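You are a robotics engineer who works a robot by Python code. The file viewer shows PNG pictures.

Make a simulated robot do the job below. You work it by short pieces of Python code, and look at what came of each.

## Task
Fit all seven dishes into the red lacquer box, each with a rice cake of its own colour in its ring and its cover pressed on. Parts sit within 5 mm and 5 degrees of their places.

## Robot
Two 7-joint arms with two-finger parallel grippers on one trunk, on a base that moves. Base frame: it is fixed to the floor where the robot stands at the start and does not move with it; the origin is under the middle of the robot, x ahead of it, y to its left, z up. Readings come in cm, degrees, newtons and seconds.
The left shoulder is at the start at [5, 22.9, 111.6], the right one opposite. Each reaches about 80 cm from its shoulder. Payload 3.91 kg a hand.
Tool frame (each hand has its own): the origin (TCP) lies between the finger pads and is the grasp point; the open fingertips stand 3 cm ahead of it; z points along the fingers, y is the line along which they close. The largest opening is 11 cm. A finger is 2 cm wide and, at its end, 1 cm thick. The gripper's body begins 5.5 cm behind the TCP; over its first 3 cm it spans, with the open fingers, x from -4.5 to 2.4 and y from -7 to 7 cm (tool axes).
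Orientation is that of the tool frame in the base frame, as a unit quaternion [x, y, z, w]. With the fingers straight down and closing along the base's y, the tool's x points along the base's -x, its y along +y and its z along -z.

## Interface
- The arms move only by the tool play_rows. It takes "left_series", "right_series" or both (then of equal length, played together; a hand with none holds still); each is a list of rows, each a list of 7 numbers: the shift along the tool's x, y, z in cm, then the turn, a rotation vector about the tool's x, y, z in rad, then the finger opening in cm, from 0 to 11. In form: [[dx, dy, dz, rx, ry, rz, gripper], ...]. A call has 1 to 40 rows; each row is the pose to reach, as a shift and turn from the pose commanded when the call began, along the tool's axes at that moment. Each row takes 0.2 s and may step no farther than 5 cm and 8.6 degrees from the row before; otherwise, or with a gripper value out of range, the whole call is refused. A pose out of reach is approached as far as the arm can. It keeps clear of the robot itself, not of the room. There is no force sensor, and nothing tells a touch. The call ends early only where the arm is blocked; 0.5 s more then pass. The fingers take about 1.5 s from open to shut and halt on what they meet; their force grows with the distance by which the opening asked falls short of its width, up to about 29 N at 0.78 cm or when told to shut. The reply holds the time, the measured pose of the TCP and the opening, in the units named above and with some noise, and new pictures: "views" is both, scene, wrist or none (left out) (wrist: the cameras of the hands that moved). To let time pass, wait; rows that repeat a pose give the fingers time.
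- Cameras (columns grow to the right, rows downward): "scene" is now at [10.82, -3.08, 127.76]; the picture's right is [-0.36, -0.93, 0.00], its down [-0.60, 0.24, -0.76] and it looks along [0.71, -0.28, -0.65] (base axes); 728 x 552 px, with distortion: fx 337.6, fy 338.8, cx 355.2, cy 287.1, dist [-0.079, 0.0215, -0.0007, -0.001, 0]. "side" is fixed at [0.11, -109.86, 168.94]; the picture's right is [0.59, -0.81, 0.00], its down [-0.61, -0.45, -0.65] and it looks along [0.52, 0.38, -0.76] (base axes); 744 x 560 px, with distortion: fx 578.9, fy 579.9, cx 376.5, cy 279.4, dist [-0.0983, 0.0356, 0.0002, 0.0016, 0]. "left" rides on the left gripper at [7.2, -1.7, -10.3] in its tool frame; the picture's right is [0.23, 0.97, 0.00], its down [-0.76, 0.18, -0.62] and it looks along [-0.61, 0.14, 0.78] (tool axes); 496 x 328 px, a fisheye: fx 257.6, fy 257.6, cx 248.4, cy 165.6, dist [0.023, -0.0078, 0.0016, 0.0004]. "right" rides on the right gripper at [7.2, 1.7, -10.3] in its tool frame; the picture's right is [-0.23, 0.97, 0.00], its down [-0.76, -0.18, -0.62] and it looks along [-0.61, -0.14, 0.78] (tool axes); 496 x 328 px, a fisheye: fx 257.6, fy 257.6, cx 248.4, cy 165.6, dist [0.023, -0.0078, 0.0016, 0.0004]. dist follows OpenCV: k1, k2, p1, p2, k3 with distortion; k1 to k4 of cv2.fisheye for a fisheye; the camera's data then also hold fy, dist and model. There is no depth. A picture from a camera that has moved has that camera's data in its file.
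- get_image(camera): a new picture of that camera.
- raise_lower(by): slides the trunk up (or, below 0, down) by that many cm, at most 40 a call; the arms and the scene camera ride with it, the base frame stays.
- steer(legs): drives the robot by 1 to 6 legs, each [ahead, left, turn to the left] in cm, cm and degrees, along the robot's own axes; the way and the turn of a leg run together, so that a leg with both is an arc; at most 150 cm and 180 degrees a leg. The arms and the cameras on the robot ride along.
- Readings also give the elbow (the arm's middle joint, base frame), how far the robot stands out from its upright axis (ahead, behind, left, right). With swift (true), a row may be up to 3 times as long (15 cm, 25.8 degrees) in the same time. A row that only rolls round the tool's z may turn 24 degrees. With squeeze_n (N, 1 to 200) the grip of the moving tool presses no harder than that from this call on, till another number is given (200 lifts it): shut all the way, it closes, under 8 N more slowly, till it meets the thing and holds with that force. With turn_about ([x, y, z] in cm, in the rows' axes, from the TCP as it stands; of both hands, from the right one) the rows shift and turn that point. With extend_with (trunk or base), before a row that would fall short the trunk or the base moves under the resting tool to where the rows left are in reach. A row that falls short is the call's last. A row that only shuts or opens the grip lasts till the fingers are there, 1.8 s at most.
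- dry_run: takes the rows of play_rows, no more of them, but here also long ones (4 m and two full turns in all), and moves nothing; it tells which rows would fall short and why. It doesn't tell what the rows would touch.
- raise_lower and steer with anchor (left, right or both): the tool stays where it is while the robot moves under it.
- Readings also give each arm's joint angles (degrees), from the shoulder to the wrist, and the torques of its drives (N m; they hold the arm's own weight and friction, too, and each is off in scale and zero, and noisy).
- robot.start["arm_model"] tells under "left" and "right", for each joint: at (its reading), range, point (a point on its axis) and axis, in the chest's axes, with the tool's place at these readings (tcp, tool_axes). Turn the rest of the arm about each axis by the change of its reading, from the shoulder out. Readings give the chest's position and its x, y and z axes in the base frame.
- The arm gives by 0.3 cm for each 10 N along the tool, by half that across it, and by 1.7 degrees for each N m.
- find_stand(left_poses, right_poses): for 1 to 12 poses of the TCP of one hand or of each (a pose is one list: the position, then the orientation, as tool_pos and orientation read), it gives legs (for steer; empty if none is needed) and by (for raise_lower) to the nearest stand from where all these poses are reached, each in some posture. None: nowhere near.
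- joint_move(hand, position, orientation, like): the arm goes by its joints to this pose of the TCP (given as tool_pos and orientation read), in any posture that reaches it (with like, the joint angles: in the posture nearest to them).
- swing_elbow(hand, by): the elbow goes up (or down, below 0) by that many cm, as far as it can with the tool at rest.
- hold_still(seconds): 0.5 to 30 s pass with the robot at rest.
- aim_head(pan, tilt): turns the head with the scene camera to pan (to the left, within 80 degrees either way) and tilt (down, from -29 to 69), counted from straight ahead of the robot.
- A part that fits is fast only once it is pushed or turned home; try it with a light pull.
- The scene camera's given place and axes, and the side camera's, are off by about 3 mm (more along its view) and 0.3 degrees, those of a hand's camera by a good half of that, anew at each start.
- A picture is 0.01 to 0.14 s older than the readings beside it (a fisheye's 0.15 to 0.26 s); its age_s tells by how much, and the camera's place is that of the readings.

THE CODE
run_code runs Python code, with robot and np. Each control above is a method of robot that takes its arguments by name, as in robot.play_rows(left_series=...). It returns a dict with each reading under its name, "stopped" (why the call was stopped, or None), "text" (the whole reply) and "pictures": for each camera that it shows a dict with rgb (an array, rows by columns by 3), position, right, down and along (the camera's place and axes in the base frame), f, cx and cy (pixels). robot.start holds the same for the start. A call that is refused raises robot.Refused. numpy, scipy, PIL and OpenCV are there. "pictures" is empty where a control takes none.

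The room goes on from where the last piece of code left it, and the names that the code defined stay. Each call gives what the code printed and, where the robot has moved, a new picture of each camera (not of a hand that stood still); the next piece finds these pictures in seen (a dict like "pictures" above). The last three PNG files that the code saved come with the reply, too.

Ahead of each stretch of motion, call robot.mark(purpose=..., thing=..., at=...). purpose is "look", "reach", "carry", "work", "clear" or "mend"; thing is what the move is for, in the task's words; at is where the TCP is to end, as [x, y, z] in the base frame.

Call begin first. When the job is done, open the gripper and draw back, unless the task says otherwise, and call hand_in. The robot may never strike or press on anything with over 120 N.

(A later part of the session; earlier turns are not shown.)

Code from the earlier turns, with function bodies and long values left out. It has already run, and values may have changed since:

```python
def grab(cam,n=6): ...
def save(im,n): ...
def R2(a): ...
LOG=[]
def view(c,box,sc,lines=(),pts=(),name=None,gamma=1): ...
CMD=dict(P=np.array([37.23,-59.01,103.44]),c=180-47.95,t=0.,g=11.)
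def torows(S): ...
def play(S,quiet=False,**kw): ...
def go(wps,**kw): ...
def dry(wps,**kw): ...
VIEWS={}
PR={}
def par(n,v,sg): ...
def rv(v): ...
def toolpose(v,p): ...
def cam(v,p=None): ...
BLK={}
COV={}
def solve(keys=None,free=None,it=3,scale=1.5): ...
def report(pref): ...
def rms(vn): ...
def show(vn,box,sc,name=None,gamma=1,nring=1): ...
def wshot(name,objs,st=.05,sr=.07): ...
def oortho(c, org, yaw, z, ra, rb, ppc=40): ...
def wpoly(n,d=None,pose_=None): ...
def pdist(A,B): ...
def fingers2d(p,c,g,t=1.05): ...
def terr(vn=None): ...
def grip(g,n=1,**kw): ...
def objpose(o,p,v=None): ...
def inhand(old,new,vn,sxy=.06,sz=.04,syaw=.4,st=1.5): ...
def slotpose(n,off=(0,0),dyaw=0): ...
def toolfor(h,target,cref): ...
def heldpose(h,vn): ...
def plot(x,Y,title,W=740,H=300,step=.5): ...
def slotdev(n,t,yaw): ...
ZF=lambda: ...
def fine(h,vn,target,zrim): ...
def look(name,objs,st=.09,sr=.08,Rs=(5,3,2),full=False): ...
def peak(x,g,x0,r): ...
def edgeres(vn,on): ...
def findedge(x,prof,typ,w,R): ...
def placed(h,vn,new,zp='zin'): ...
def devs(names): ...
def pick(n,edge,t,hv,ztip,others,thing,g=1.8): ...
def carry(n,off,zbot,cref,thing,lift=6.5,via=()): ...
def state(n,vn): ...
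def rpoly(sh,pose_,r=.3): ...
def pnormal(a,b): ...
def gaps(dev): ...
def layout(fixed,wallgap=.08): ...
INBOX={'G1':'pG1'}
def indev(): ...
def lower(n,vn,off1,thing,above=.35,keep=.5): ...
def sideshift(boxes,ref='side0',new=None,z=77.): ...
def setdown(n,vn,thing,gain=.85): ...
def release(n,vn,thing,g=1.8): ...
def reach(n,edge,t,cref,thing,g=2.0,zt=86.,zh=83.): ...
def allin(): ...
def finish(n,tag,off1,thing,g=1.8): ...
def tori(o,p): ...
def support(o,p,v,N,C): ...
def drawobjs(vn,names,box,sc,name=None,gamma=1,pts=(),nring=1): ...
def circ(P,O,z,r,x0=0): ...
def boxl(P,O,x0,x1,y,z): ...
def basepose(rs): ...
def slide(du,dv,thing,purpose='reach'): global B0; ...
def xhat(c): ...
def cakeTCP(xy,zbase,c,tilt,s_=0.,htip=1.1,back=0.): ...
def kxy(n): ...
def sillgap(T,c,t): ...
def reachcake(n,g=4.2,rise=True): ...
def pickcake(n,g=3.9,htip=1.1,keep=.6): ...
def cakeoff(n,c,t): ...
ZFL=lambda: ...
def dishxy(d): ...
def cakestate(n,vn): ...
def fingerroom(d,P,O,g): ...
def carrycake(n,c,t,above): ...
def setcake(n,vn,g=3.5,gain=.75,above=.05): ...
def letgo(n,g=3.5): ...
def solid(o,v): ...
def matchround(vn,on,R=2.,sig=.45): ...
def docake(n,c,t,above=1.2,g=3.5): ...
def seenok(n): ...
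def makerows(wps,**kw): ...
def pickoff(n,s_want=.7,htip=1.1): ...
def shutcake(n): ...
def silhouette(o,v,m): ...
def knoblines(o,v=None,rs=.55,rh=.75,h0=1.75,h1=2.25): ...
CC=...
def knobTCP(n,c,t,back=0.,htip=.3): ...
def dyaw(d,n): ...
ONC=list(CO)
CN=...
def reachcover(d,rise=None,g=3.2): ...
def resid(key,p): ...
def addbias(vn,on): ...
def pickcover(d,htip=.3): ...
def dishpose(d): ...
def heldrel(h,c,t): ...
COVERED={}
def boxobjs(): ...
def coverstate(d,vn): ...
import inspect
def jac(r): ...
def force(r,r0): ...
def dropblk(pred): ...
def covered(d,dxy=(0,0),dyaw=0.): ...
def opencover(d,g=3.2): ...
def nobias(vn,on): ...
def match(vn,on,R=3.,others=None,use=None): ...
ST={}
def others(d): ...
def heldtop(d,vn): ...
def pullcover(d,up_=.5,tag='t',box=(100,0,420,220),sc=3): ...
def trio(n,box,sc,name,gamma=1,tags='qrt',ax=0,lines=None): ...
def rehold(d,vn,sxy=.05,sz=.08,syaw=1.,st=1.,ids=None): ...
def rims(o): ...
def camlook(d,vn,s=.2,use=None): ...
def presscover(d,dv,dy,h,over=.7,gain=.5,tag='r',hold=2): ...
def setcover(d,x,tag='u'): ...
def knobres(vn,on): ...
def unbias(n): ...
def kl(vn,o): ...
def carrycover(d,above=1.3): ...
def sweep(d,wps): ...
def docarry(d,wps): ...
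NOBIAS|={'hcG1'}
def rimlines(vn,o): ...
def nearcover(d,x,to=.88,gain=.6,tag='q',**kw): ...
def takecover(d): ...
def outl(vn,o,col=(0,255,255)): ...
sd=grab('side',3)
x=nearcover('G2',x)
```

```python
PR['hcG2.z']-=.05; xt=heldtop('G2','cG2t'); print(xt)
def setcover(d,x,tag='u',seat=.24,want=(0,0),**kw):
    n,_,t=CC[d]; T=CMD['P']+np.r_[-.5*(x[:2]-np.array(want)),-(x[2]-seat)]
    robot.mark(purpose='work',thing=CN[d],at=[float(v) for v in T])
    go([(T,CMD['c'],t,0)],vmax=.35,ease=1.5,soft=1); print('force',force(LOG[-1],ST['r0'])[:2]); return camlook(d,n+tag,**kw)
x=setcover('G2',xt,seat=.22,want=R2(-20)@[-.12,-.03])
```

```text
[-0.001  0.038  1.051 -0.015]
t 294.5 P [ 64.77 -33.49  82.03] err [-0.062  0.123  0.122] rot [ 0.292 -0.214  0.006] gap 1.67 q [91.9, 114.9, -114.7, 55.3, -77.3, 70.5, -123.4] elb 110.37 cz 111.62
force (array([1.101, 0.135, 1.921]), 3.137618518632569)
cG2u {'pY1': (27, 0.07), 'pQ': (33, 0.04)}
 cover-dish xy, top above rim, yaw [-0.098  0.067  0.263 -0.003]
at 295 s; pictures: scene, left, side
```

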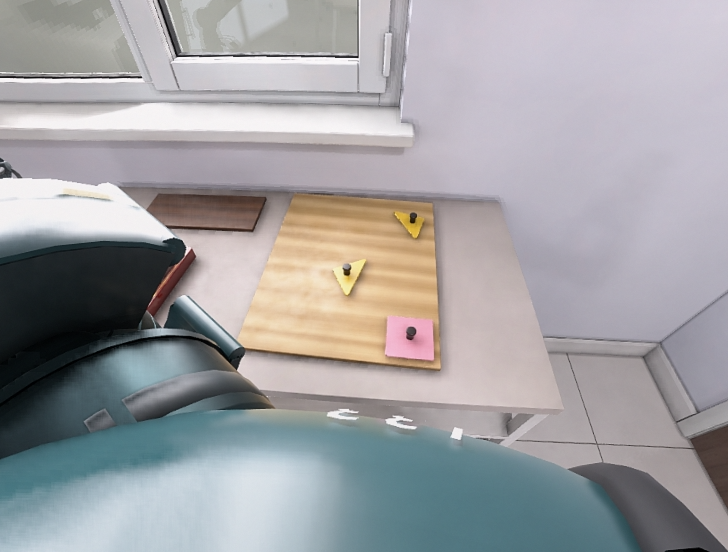

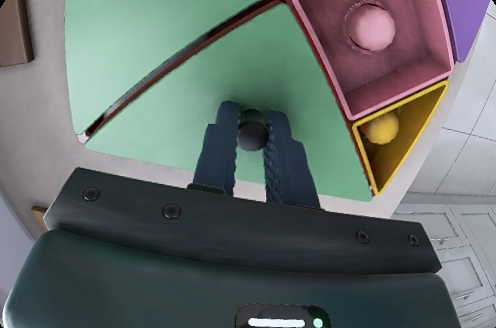

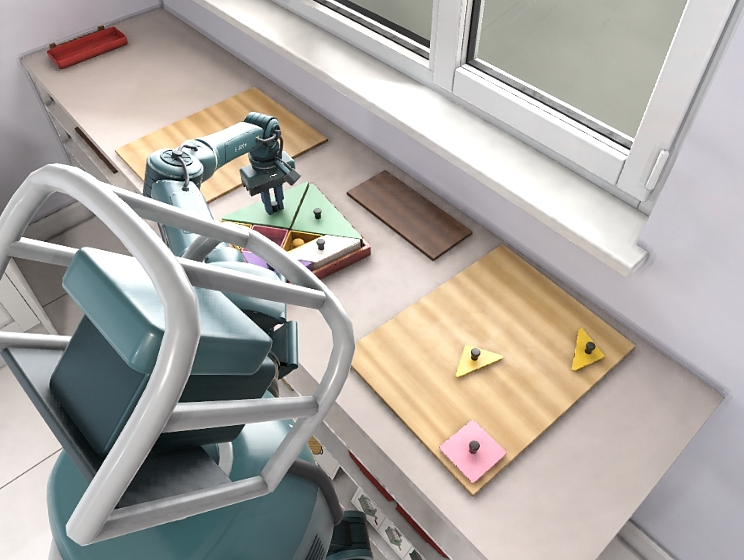

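```python
covered('G2',x[:2],x[3])
def opencover(d,g=3.6):
    robot.mark(purpose='clear',thing=CN[d],at=[float(x) for x in CMD['P']+[0,0,4.4]])
    return play([np.r_[CMD['P']+[0,0,.08],CMD['c'],CMD['t'],g]]*2)
def depart(wps,vm,up_=4.6,**kw):
    """straight up till the fingertips are well over the knob, then on"""
    w=[(CMD['P']+[0,0,up_],CMD['c'],CMD['t'],CMD['g'])]+wps; tx=dry(w); assert tx.startswith('every'),tx
    S=makerows(w,vmax=[1.7]+vm,ease=1.5,**kw); d=S[:,:3]-CMD['P']; i=np.argmax(np.linalg.norm(d[:,:2],axis=1)>.05); print('first sideways row',d[i-1],d[i]); return S
opencover('G2')
K=np.array([PR['pcG1.x']+.05,PR['pcG1.y']+.05]); H=np.r_[K,PR['zct']+3.3+2.6]
S=depart([(H+[0,0,1.6],CMD['c'],0,3.6),(H,CMD['c'],0,3.6)],[3.,1.2],up_=4.4,soft=2)
robot.mark(purpose='mend',thing='first green dish (slid 5 mm)',at=[K[0],K[1],PR['zct']+3.3]); play(S)
wshot('mG1h',boxobjs(),.12,.1)
for R in (4,2):
    for on in ('pQ','pY1','box'): match('mG1h',on,R)
    solve([k for k in BLK if k[0]=='mG1h'],lambda n:n.startswith('v_mG1h.'),2)
print(rms('mG1h')); report(['v_mG1h']); show('mG1h',(0,0,496,250),2.8,'a.png');
```

```text
t 295.5 P [ 64.74 -33.52  82.17] err [-0.092  0.093  0.182] rot [ 0.292 -0.214  0.006] gap 3.59 q [91.8, 114.9, -114.5, 55.2, -77.4, 70.7, -123.5] elb 110.37 cz 111.63
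first sideways row [0.    0.    2.081] [ 0.051 -0.125  3.669]
t 297.8 P [ 68.84 -43.08  85.01] err [0.1   0.028 0.257] rot [ 0.292 -0.214  0.006] gap 3.59 q [83.9, 110.4, -103.1, 67.7, -80.9, 73.2, -106.1] elb 112.16 cz 111.62
{'pQ': (32, 0.13), 'pY1': (8, 0.11), 'box': (49, 0.32)}
v_mG1h.x=-0.13(0.02)  v_mG1h.rx=0.02(0.08)  v_mG1h.y=-0.02(0.02)  v_mG1h.ry=0.08(0.08)  v_mG1h.z=-0.12(0.02)  v_mG1h.rz=-0.04(0.08)
at 298 s; pictures: scene, left, side, a.png
```

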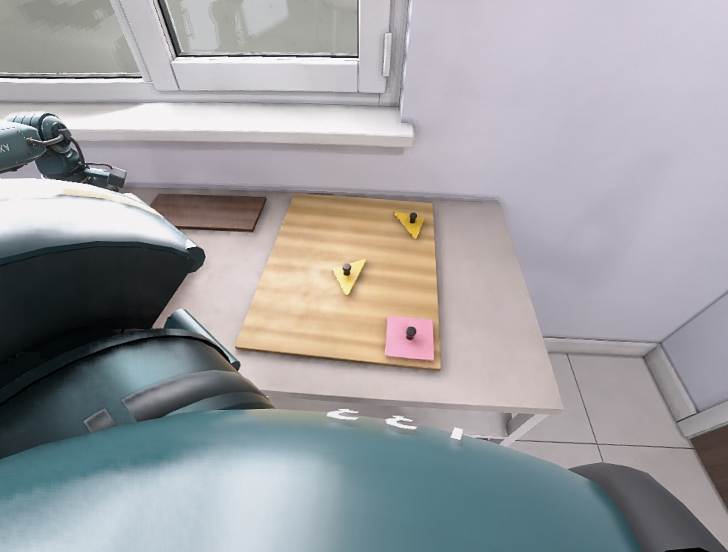

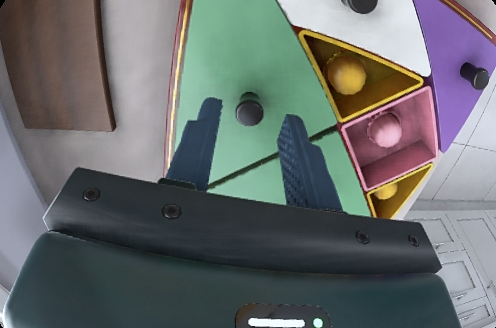

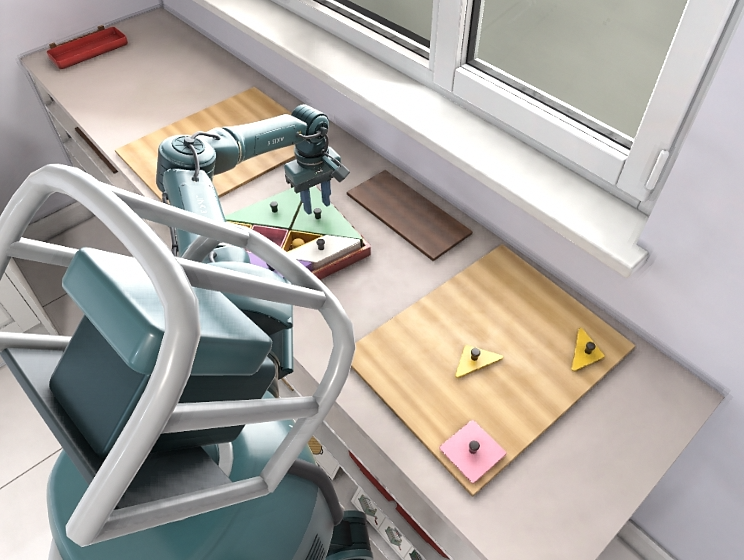

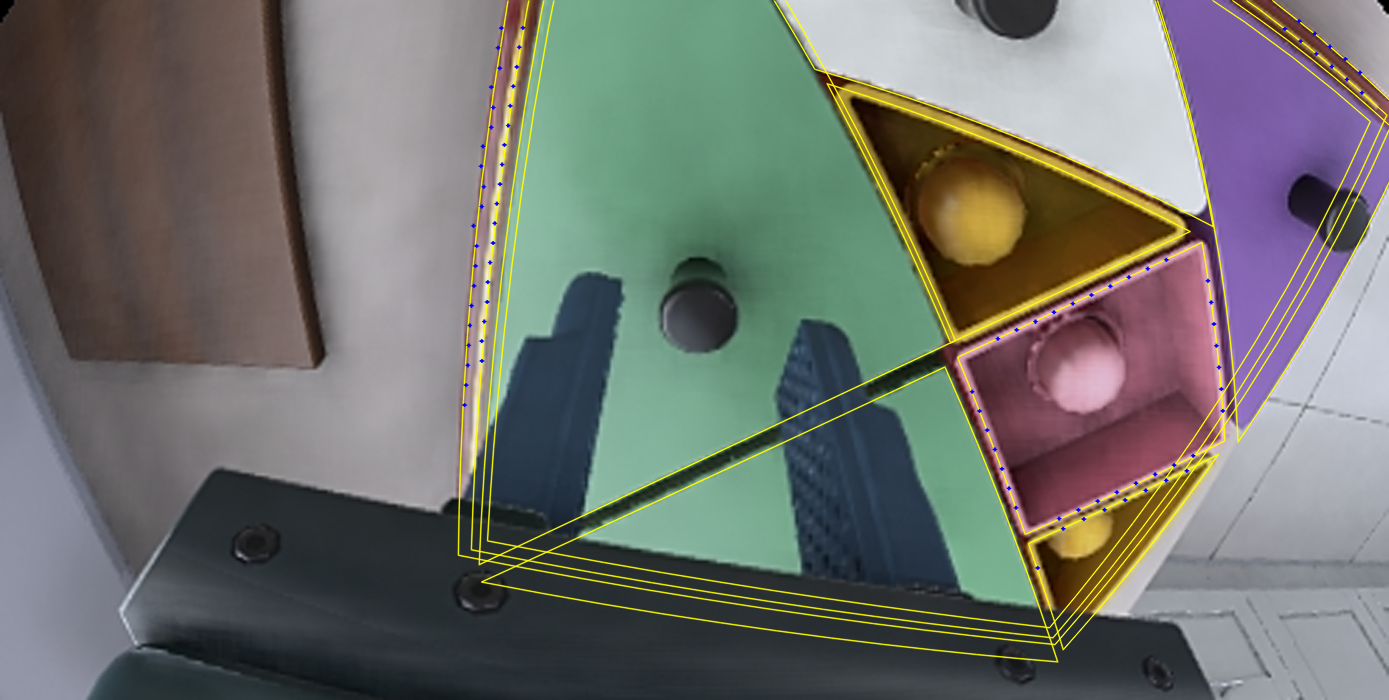

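```python
def fresh(o,sxy=.3,syaw=1.5):
    dropblk(lambda k:k[1]==o)
    for k,s in (('x',sxy),('y',sxy),('yaw',syaw)): par(o+'.'+k,PR[o+'.'+k],s)
OLD={o:np.array([PR[o+'.'+k] for k in('x','y','yaw')]) for o in list(INBOX.values())+list(COVERED.values())+['box']}
for o in ('pY2','pcG1','pcG2','pcP','pcM'): fresh(o)
NOBIAS|={'pcG1','pcG2','pcP','pcM'}
vn='mG1h'
for R in (4,2,2):
    for on in ('pQ','pY1','box','pY2'): match(vn,on,R)
    solve([k for k in BLK if k[0]==vn],lambda n:n.startswith('v_'+vn+'.') or n.startswith('pY2.'),2)
for R in (3,2):
    for on in ('pcG1','pcG2','pcP','pcM'): match(vn,on,R)
    solve([k for k in BLK if k[0]==vn and k[1].startswith('pc')],lambda n:n.startswith('pc'),2)
print(rms(vn))
for o in ('box','pQ','pY2','pcG1','pcG2','pcP','pcM'): edgeres(vn,o)
def devall():
    for d in INBOX:
        o=COVERED.get(d,INBOX[d]); print(d,o,slotdev(d,[PR[o+'.x'],PR[o+'.y']],PR[o+'.yaw']),'sd',[round(COV.get(o+'.'+k,np.nan),2) for k in('x','y','yaw')])
devall(); print('knob G1',knobres(vn,'pcG1'),'M',knobres(vn,'pcM'))
show(vn,(150,0,496,230),4,'a.png');
```

```text
{'pQ': (32, 0.13), 'pY1': (8, 0.13), 'box': (49, 0.31), 'pY2': (26, 0.03), 'pcG1': (39, 0.27), 'pcG2': (18, 0.07), 'pcP': (28, 0.07), 'pcM': (34, 0.21)}
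mG1h box {2: (6, -0.07), 3: (18, 0.25), 10: (5, -0.0), 11: (20, -0.64)}
mG1h pQ {0: (7, -0.1), 1: (8, -0.25), 2: (7, -0.06), 3: (10, -0.11)}
mG1h pY2 {0: (10, 0.03), 1: (16, 0.01)}
mG1h pcG1 {0: (13, 0.24), 1: (16, 0.22), 2: (10, 0.25)}
mG1h pcG2 {0: (8, 0.02), 2: (10, -0.01)}
mG1h pcP {0: (1, -0.53), 1: (18, -0.01), 2: (9, -0.04)}
mG1h pcM {0: (6, 0.08), 1: (19, 0.82), 2: (9, 0.17)}
G1 pcG1 [-0.01  -0.671  0.652] sd [np.float64(0.01), np.float64(0.02), np.float64(0.2)]
G2 pcG2 [0.13  0.038 0.198] sd [np.float64(0.03), np.float64(0.04), np.float64(0.38)]
Y1 pY1 [-0.057  0.108  0.071] sd [np.float64(0.0), np.float64(0.0), np.float64(0.04)]
Q pQ [ 0.005  0.045 -0.118] sd [np.float64(0.0), np.float64(0.0), np.float64(0.04)]
Y2 pY2 [ 0.018 -0.084 -0.283] sd [np.float64(0.03), np.float64(0.02), np.float64(0.24)]
P pcP [ 0.032 -0.089  0.142] sd [np.float64(0.03), np.float64(0.02), np.float64(0.24)]
M pcM [ 0.014 -0.114  0.056] sd [np.float64(0.03), np.float64(0.03), np.float64(0.42)]
knob G1 [array([-0.2 ,  0.18]), array([0.18, 0.11])] M [array([-0.12, -0.17]), array([-0.05,  0.08])]
at 298 s; pictures: a.png
```

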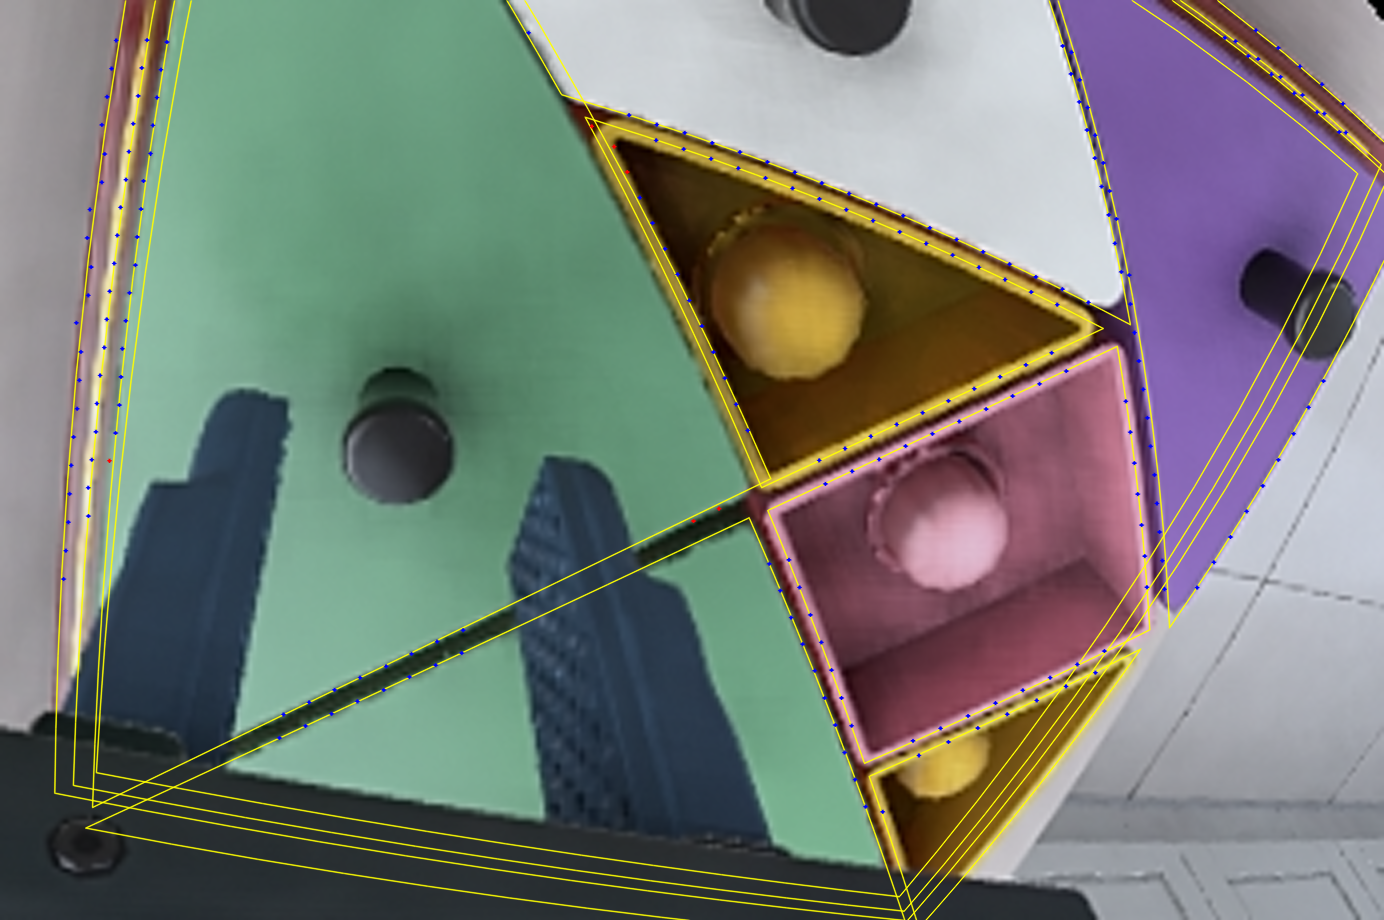

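```python
def setdev(d,o,dev):
    s_=slotpose(d); p=s_[:2]+R2(PR['box.yaw'])@np.array(dev[:2]); PR[o+'.x'],PR[o+'.y'],PR[o+'.yaw']=p[0],p[1],s_[2]+dev[2]
setdev('G1','pcG1',[.13,-.42,0]); fresh('pcG1')
for R in (1.5,1.5):
    for on in ('pcG1','pY2'): match(vn,on,R)
    solve([k for k in BLK if k[0]==vn and k[1] in('pcG1','pY2')],lambda n:n.startswith('pcG1.') or n.startswith('pY2.'),2)
edgeres(vn,'pcG1'); edgeres(vn,'pY2'); devall(); print('knob G1',knobres(vn,'pcG1'))
view(cam(vn),(160,0,380,200),5.5,lines=kl(vn,'pcG1'),name='a.png');
```

```text
mG1h pcG1 {0: (13, -0.09), 1: (9, -0.42), 2: (9, -0.23)}
mG1h pY2 {0: (10, -0.11), 1: (16, -0.14), 2: (10, -0.1)}
G1 pcG1 [ 0.089 -0.421 -0.483] sd [np.float64(0.01), np.float64(0.02), np.float64(0.2)]
G2 pcG2 [0.13  0.038 0.198] sd [np.float64(0.03), np.float64(0.04), np.float64(0.38)]
Y1 pY1 [-0.057  0.108  0.071] sd [np.float64(0.0), np.float64(0.0), np.float64(0.04)]
Q pQ [ 0.005  0.045 -0.118] sd [np.float64(0.0), np.float64(0.0), np.float64(0.04)]
Y2 pY2 [-0.012 -0.095 -0.272] sd [np.float64(0.01), np.float64(0.01), np.float64(0.2)]
P pcP [ 0.032 -0.089  0.142] sd [np.float64(0.03), np.float64(0.02), np.float64(0.24)]
M pcM [ 0.014 -0.114  0.056] sd [np.float64(0.03), np.float64(0.03), np.float64(0.42)]
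knob G1 [array([ 0.  , -0.03]), array([-0.01,  0.02])]
at 298 s; pictures: a.png
```

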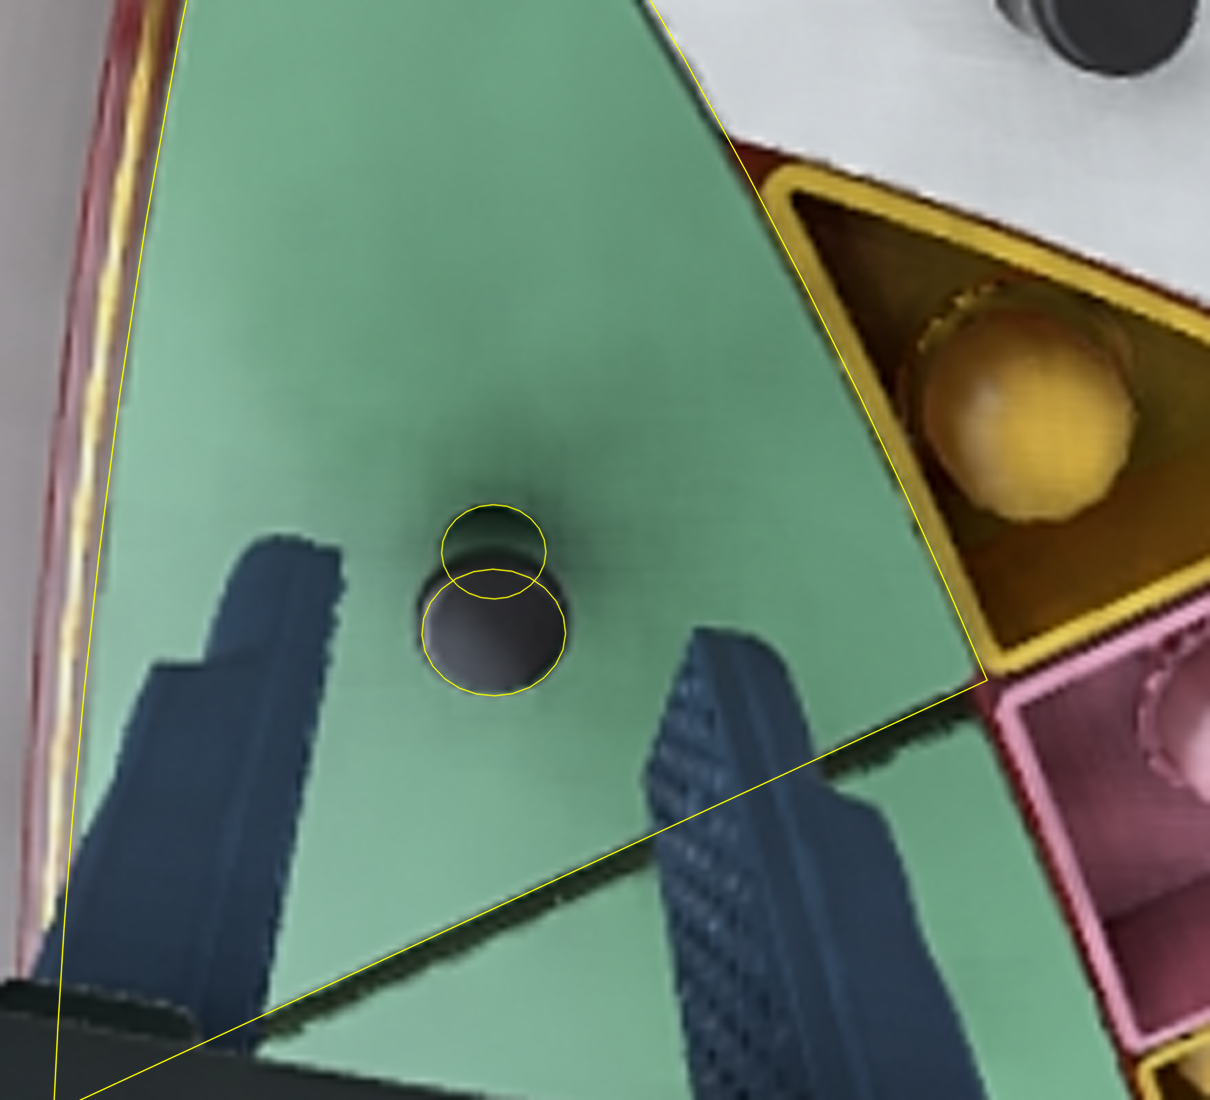

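```python
e,_=terr(vn); print(e); K=np.array([PR['pcG1.x'],PR['pcG1.y']])+R2(-20)@[.04,0]; W=np.r_[K,PR['zct']+3.35]; T=W-e*[.5,.5,.6]
go([(T,CMD['c'],0,3.6)],vmax=1.1,ease=1.5,soft=0); r=grip(0,2); assert 1.1<r['left_finger_gap']<1.85
def boxlook(vn,use,free=(),s=.12):
    wshot(vn,boxobjs(),s,s)
    for R in (4,2):
        for on in use: match(vn,on,R)
        solve([k for k in BLK if k[0]==vn],lambda n:n.startswith('v_'+vn+'.'),2)
    for o in free: fresh(o)
    for R in (2.5,1.5):
        for on in free: match(vn,on,R)
        if free: solve([k for k in BLK if k[0]==vn and k[1] in free],lambda n:n.split('.')[0] in free,2)
    print(vn,rms(vn)); print('tool',toolpose(VIEWS[vn],PR)[0],'err',terr(vn)[0])
boxlook('mG1g',('pQ','pY1','box'),('pcG1','pY2')); devall(); print('knob G1',knobres('mG1g','pcG1'))
view(cam('mG1g'),(140,0,400,220),5,lines=kl('mG1g','pcG1'),name='a.png');
```

```text
[-0.028  0.012  0.132]
t 299.1 P [ 68.68 -42.81  82.19] err [-0.168  0.24   0.067] rot [ 0.292 -0.214  0.006] gap 3.59 q [84.1, 108.4, -109.3, 65.1, -77.5, 68.2, -107.8] elb 111.73 cz 111.62
t 300.0 P [ 68.71 -42.82  82.2 ] err [-0.138  0.23   0.077] rot [ 0.265 -0.374  0.006] gap 1.66 q [84.1, 108.4, -109.3, 65.1, -77.5, 68.2, -107.8] elb 111.73 cz 111.62
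mG1g {'pQ': (35, 0.15), 'pY1': (13, 0.1), 'box': (45, 0.67), 'pcG1': (33, 0.32), 'pY2': (41, 0.18)}
tool [ 68.773 -42.797  82.157] err [-0.075  0.253  0.034]
G1 pcG1 [ 0.178 -0.422 -0.821] sd [np.float64(0.01), np.float64(0.02), np.float64(0.18)]
G2 pcG2 [0.13  0.038 0.198] sd [np.float64(0.03), np.float64(0.04), np.float64(0.38)]
Y1 pY1 [-0.057  0.108  0.071] sd [np.float64(0.0), np.float64(0.0), np.float64(0.04)]
Q pQ [ 0.005  0.045 -0.118] sd [np.float64(0.0), np.float64(0.0), np.float64(0.04)]
Y2 pY2 [-0.073 -0.153  0.46 ] sd [np.float64(0.01), np.float64(0.01), np.float64(0.18)]
P pcP [ 0.032 -0.089  0.142] sd [np.float64(0.03), np.float64(0.02), np.float64(0.24)]
M pcM [ 0.014 -0.114  0.056] sd [np.float64(0.03), np.float64(0.03), np.float64(0.42)]
knob G1 [array([-0.04,  0.17]), array([-0.02, -0.08])]
at 300 s; pictures: scene, left, side, a.png
```

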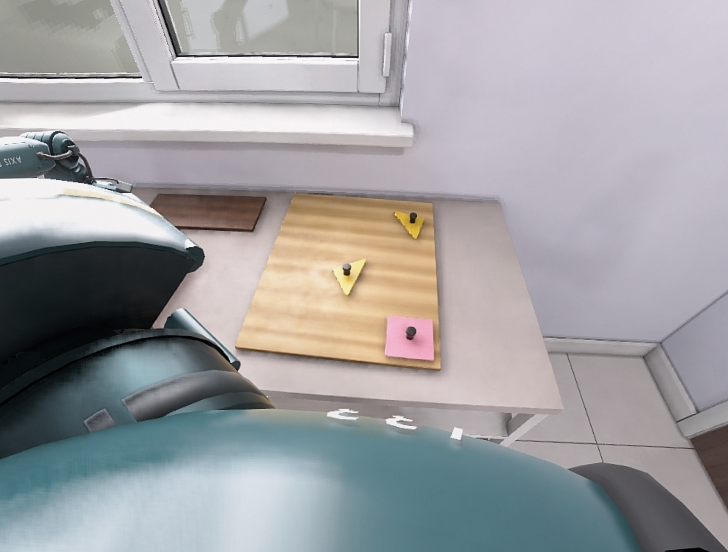

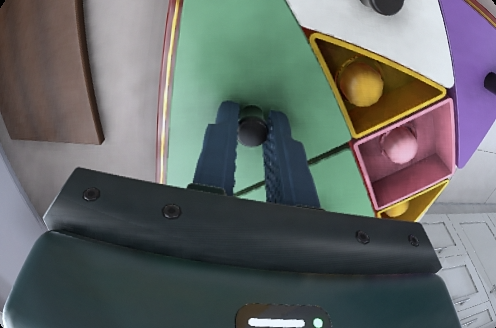

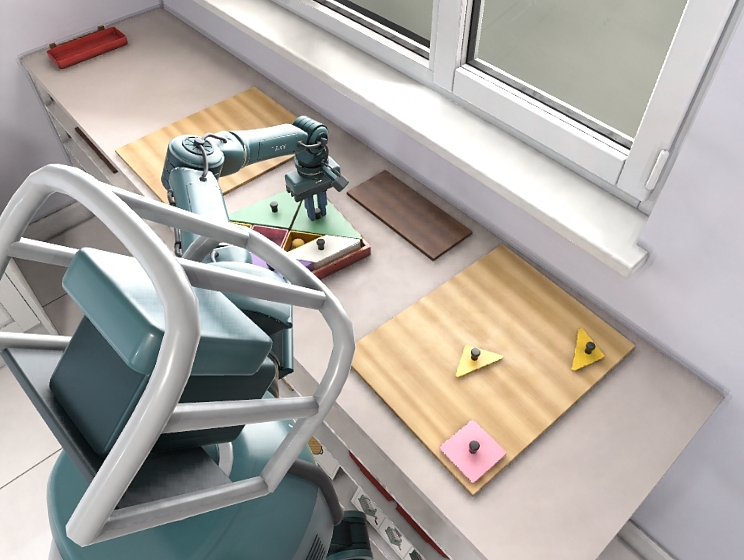

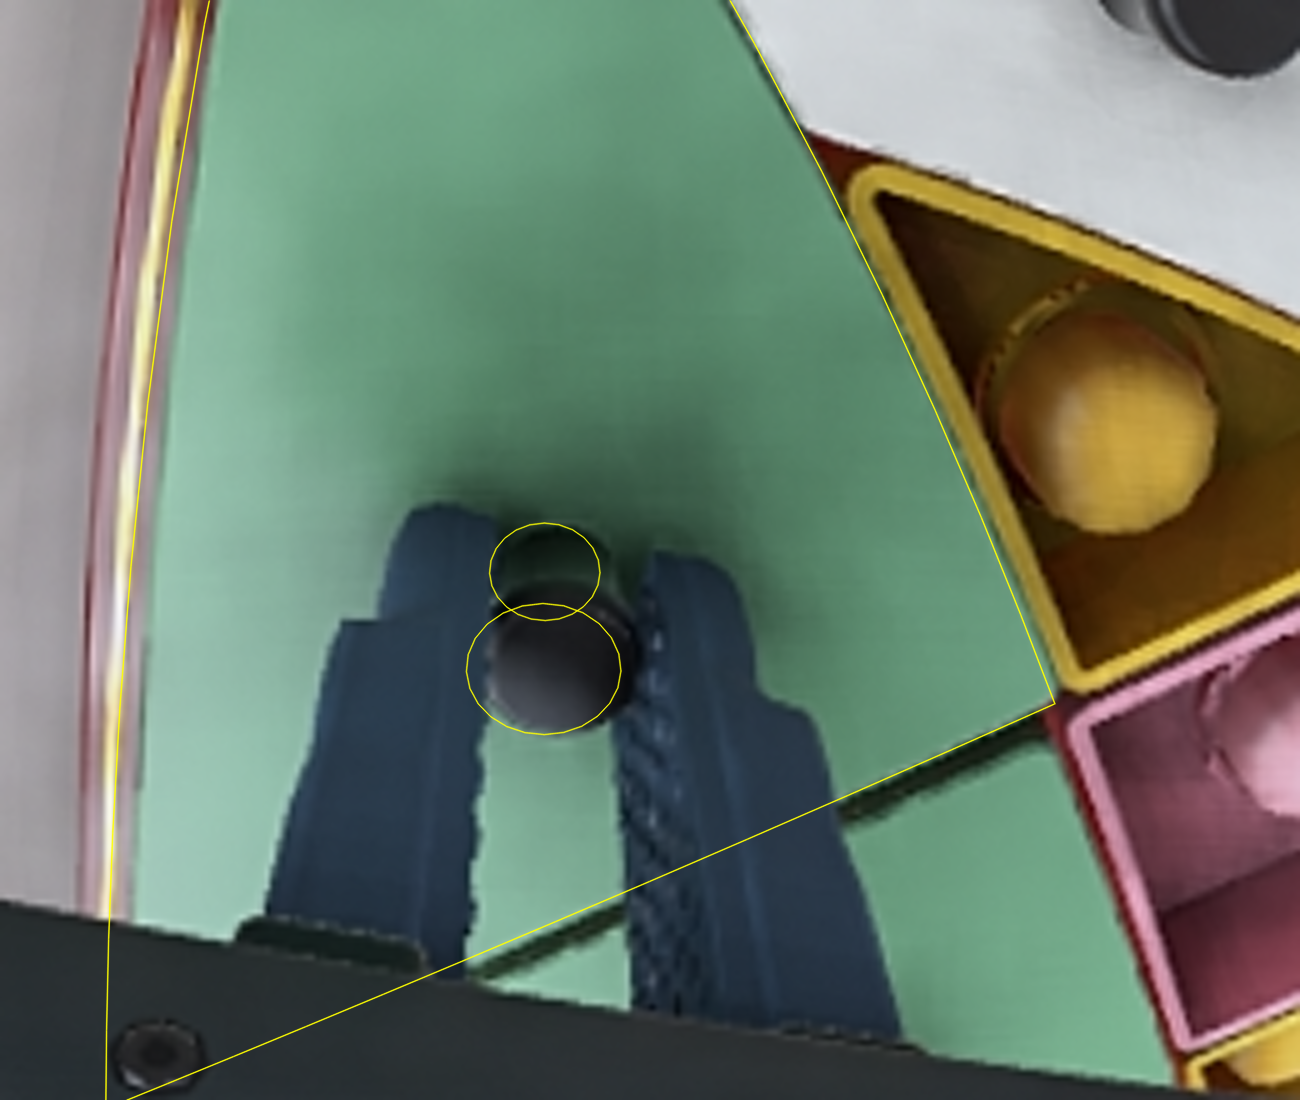

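```python
setdev('G1','pcG1',[-.02,-.40,0]); print('knob G1',knobres('mG1g','pcG1'))
inhand('pcG1','hm','mG1g'); report(['hm'])
T=CMD['P']+np.r_[R2(-20)@[.10,.40],.05]
robot.mark(purpose='mend',thing='first green dish (slid 5 mm)',at=[float(v) for v in T])
go([(T,CMD['c'],0,0)],vmax=.2,ease=1.5,soft=2)
dropblk(lambda k:k[1]=='pcG1'); setdev('G1','pcG1',[.1,0,0])
boxlook('mG1s',('pQ','pY1','box'),('pY2',)); edgeres('mG1s','box')
t_,y_,R_=heldpose('hm','mG1s'); PR['pcG1.x'],PR['pcG1.y'],PR['pcG1.yaw']=t_[0],t_[1],y_; print(t_[2]-PR['zin']); devall(); print('knob G1',knobres('mG1s','pcG1'))
show('mG1s',(140,0,496,230),3.9,'a.png');
```

```text
knob G1 [array([ 0.04, -0.02]), array([-0.06,  0.  ])]
hm.x=0.20(nan)  hm.y=-0.01(nan)  hm.yaw=-90.52(nan)  hm.z=-3.30(nan)  hm.rx=-0.16(nan)  hm.ry=-0.37(nan)
t 301.3 P [ 69.09 -42.51  82.31] err [0.011 0.199 0.137] rot [ 0.319 -0.055 -0.154] gap 1.66 q [84.2, 108.0, -109.4, 63.9, -77.0, 68.5, -108.8] elb 111.74 cz 111.62
mG1s {'pQ': (35, 0.14), 'pY1': (13, 0.09), 'box': (45, 0.67), 'pY2': (40, 0.14)}
tool [ 68.96  -42.599  82.17 ] err [-0.119  0.11  -0.004]
mG1s box {3: (22, 0.26), 11: (23, -0.78)}
0.31253632848222423
G1 pcG1 [ 0.071 -0.153 -0.167] sd [np.float64(0.01), np.float64(0.02), np.float64(0.18)]
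G2 pcG2 [0.13  0.038 0.198] sd [np.float64(0.03), np.float64(0.04), np.float64(0.38)]
Y1 pY1 [-0.057  0.108  0.071] sd [np.float64(0.0), np.float64(0.0), np.float64(0.04)]
Q pQ [ 0.005  0.045 -0.118] sd [np.float64(0.0), np.float64(0.0), np.float64(0.04)]
Y2 pY2 [-0.058 -0.145  0.476] sd [np.float64(0.01), np.float64(0.01), np.float64(0.18)]
P pcP [ 0.032 -0.089  0.142] sd [np.float64(0.03), np.float64(0.02), np.float64(0.24)]
M pcM [ 0.014 -0.114  0.056] sd [np.float64(0.03), np.float64(0.03), np.float64(0.42)]
knob G1 [array([ 0.03, -0.01]), array([-0.05,  0.  ])]
at 301 s; pictures: scene, side, a.png
```

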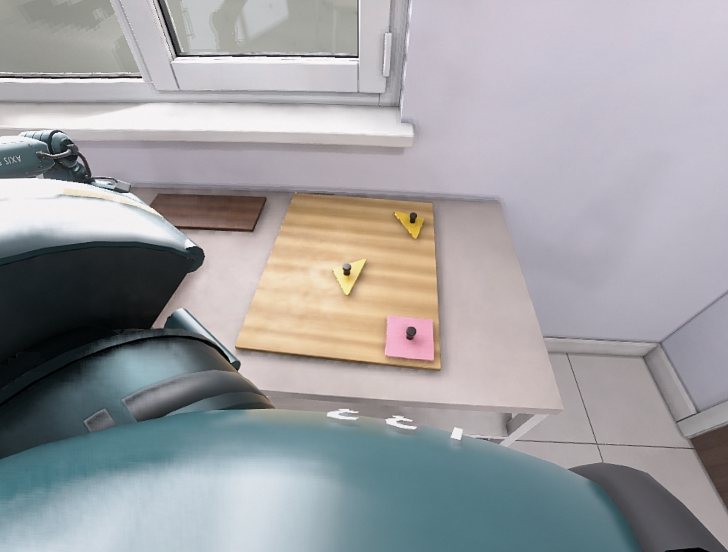

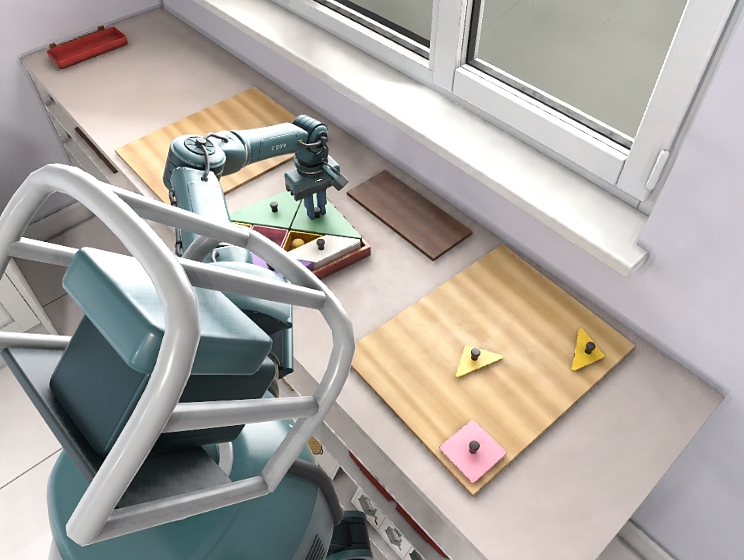

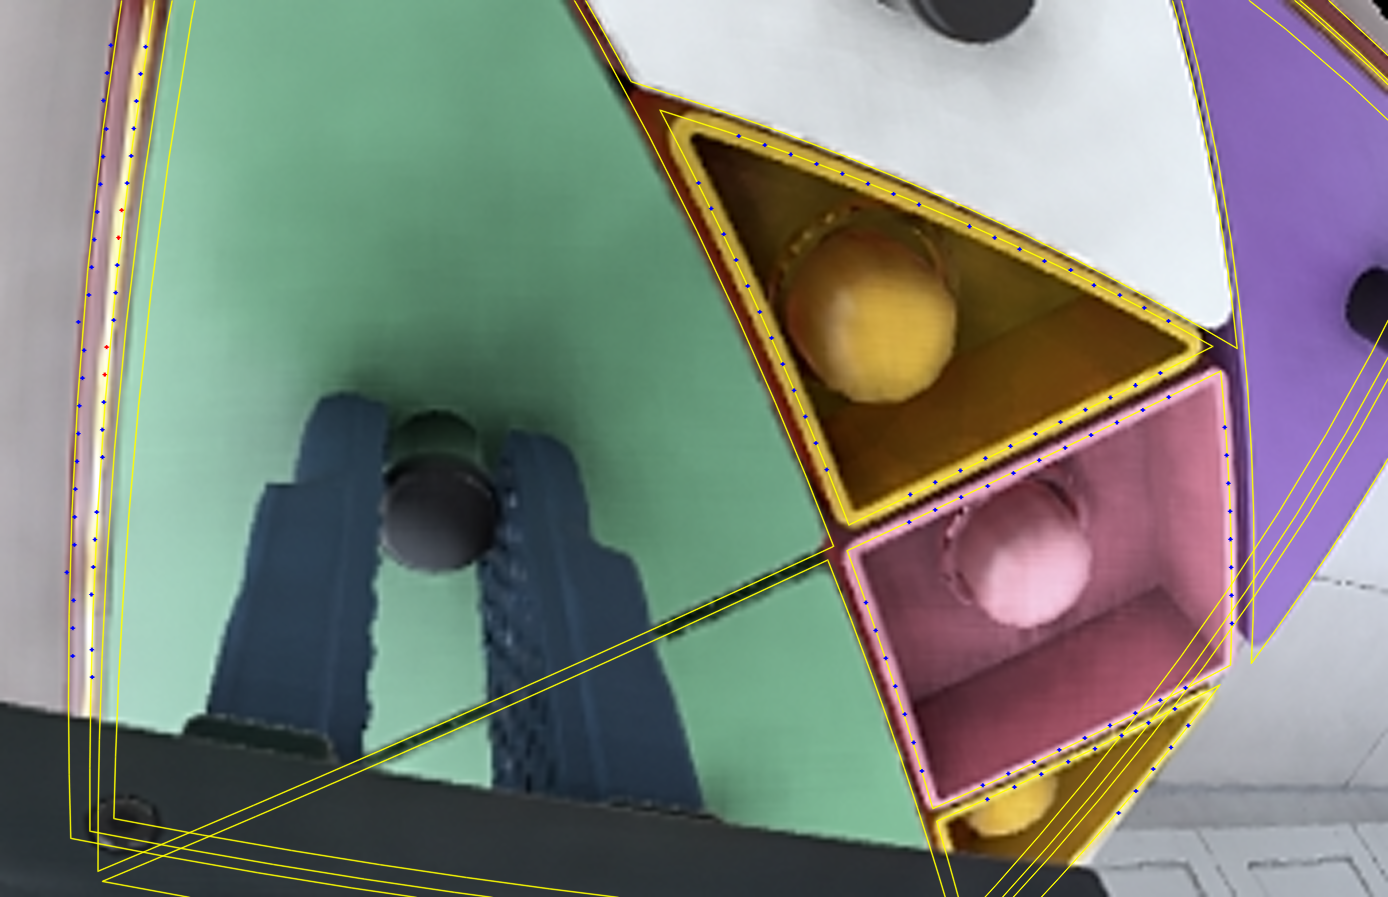

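```python
def reachcover(d,g=3.6,up_=4.6):
    n,c,t=CC[d]; H=knobTCP(n,c,t,2.7); H2=knobTCP(n,c,t,6.6); u=CMD['P']-H2; u[2]=0; H2=H2+2*u/np.linalg.norm(u)
    S=depart([(H2,c,t,g),(H,c,t,g)],[3.8,1.8],up_=up_,soft=2)
    robot.mark(purpose='reach',thing=CN[d],at=[float(x) for x in knobTCP(n,c,t)])
    play(S); old=kxy(n)
    look(n+'h',ONC+['bC'],Rs=(5,3,2)); report([n,'v_'+n+'h']); print('shift',kxy(n)-old,'knob',knobres(n+'h',n))
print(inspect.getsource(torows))
opencover('G1'); VIEWS['side_a']=grab('side',4); wshot('mG1o',boxobjs()); 
reachcover('Y2'); VIEWS['side_b']=grab('side',4)
print(sideshift([(308,205,328,224),(311,236,331,254),(265,198,284,216)],'side_a',VIEWS['side_b'],z=80.))
show('cY2h',(100,0,420,230),4,'a.png');
```

```text
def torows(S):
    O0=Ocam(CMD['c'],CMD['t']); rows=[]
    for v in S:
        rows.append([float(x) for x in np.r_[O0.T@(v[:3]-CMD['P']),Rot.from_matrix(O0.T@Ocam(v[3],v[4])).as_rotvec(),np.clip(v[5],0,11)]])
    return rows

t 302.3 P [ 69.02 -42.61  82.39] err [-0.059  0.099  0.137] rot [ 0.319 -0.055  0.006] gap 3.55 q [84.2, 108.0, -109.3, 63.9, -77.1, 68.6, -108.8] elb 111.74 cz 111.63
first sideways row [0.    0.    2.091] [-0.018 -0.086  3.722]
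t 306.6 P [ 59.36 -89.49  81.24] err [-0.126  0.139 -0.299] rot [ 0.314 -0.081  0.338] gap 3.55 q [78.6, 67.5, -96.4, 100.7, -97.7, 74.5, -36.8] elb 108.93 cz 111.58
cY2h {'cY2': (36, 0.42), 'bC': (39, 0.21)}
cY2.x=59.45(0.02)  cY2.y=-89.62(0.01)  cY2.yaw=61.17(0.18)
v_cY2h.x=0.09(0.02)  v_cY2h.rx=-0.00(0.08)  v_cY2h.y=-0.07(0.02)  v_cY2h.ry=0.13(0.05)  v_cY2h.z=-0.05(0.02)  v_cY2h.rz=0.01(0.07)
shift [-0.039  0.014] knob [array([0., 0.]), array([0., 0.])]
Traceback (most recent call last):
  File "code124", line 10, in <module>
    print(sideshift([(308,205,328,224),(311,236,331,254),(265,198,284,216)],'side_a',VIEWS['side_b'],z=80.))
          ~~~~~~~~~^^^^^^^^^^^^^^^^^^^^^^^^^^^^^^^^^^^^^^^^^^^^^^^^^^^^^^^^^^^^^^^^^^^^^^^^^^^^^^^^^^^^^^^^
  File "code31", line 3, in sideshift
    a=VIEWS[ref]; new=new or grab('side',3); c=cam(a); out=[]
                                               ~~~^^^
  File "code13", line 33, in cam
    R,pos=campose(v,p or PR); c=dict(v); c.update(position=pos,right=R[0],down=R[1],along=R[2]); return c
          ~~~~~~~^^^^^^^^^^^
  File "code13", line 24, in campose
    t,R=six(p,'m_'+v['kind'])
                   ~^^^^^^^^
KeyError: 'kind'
at 307 s; pictures: scene, left, side
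```

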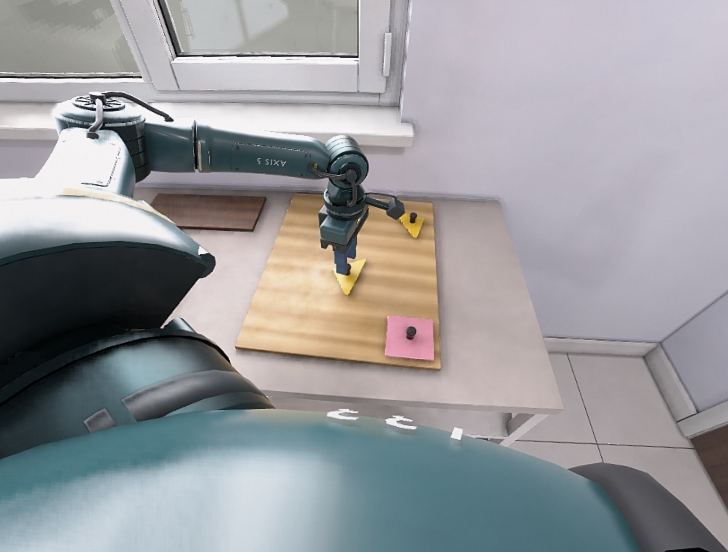

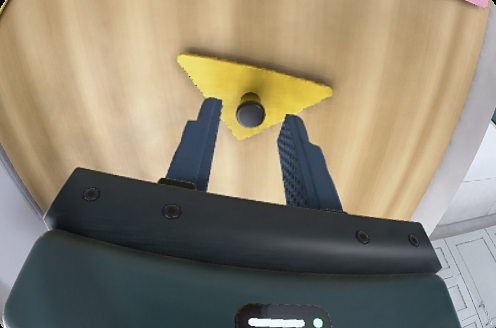

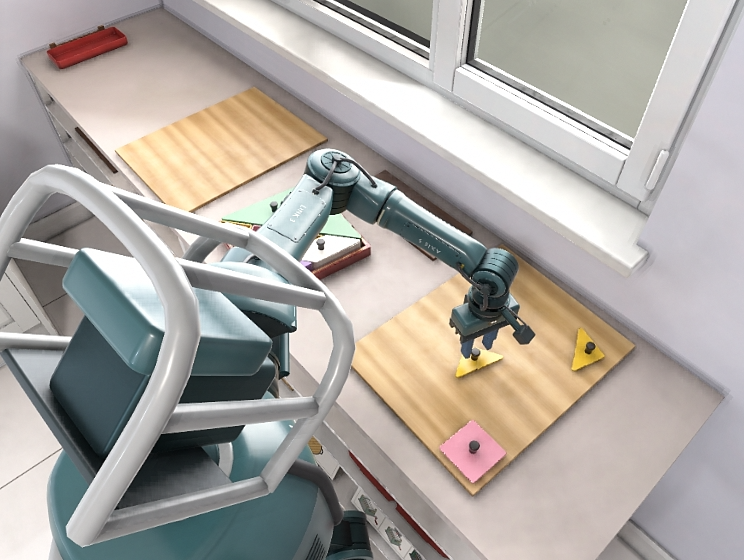

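```python
SIDE={k:VIEWS.pop(k) for k in list(VIEWS) if k.startswith('side_')}
wps=takecover('Y2')
```

```text
t 307.7 P [ 59.51 -89.63  78.93] err [ 0.044  0.019 -0.151] rot [0.296 0.174 0.181] gap 3.55 q [76.0, 66.2, -97.2, 98.8, -99.0, 71.5, -36.9] elb 107.67 cz 111.58
t 308.7 P [ 59.5  -89.62  78.93] err [ 0.034  0.029 -0.151] rot [0.296 0.174 0.181] gap 1.59 q [76.0, 66.2, -97.2, 98.8, -99.0, 71.5, -36.9] elb 107.67 cz 111.58
cY2g {'cY2c': (33, 0.34), 'bC': (22, 0.13)}
cY2g cY2c {0: (5, 0.05), 1: (21, 0.34), 2: (7, 0.12)}
cY2.x=59.45(0.02)  cY2.y=-89.62(0.01)  cY2.yaw=61.17(0.18)
cY2c.x=59.45(0.06)  cY2c.y=-89.65(0.09)  cY2c.yaw=61.08(0.34)
hcY2.x=0.07(nan)  hcY2.y=-0.05(nan)  hcY2.yaw=179.89(nan)  hcY2.z=-3.33(nan)  hcY2.rx=0.27(nan)  hcY2.ry=-0.19(nan)
biased [array([ 0.  , -0.05]), array([-0.01,  0.02])]
cY2c.x=59.52(0.06)  cY2c.y=-89.63(0.09)  cY2c.yaw=60.97(0.39)
cY2g cY2c {0: (5, -0.19), 1: (21, -0.39), 2: (7, -0.38)}
plain [array([ 0.02, -0.03]), array([-0.02,  0.  ])]
hcY2.x=0.05(nan)  hcY2.y=-0.05(nan)  hcY2.yaw=179.84(nan)  hcY2.z=-3.37(nan)  hcY2.rx=0.28(nan)  hcY2.ry=-0.17(nan)
mean [array([ 0.01, -0.03]), array([0.  , 0.01])]
[(array([ 59.466, -89.649,  83.581]), 241.0, 0, 0), (array([ 60.003, -73.53 ,  86.318]), np.float64(244.39512262089116), 0, 0), (array([ 61.   , -43.593,  86.318]), np.float64(250.70035034540334), 0, 0), (array([ 61.   , -43.593,  83.218]), np.float64(250.70035034540334), 0, 0)]
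[('pcM', 99, 2.5), ('pcP', np.float64(1.02), 1.96), ('pcG1', 99, 4.18), ('pcG2', 99, 6.37), ('cY1', 99, 14.96), ('cQ', 99, 13.16)]
every row is in reach
at 309 s; pictures: scene, left, side, a.png
```

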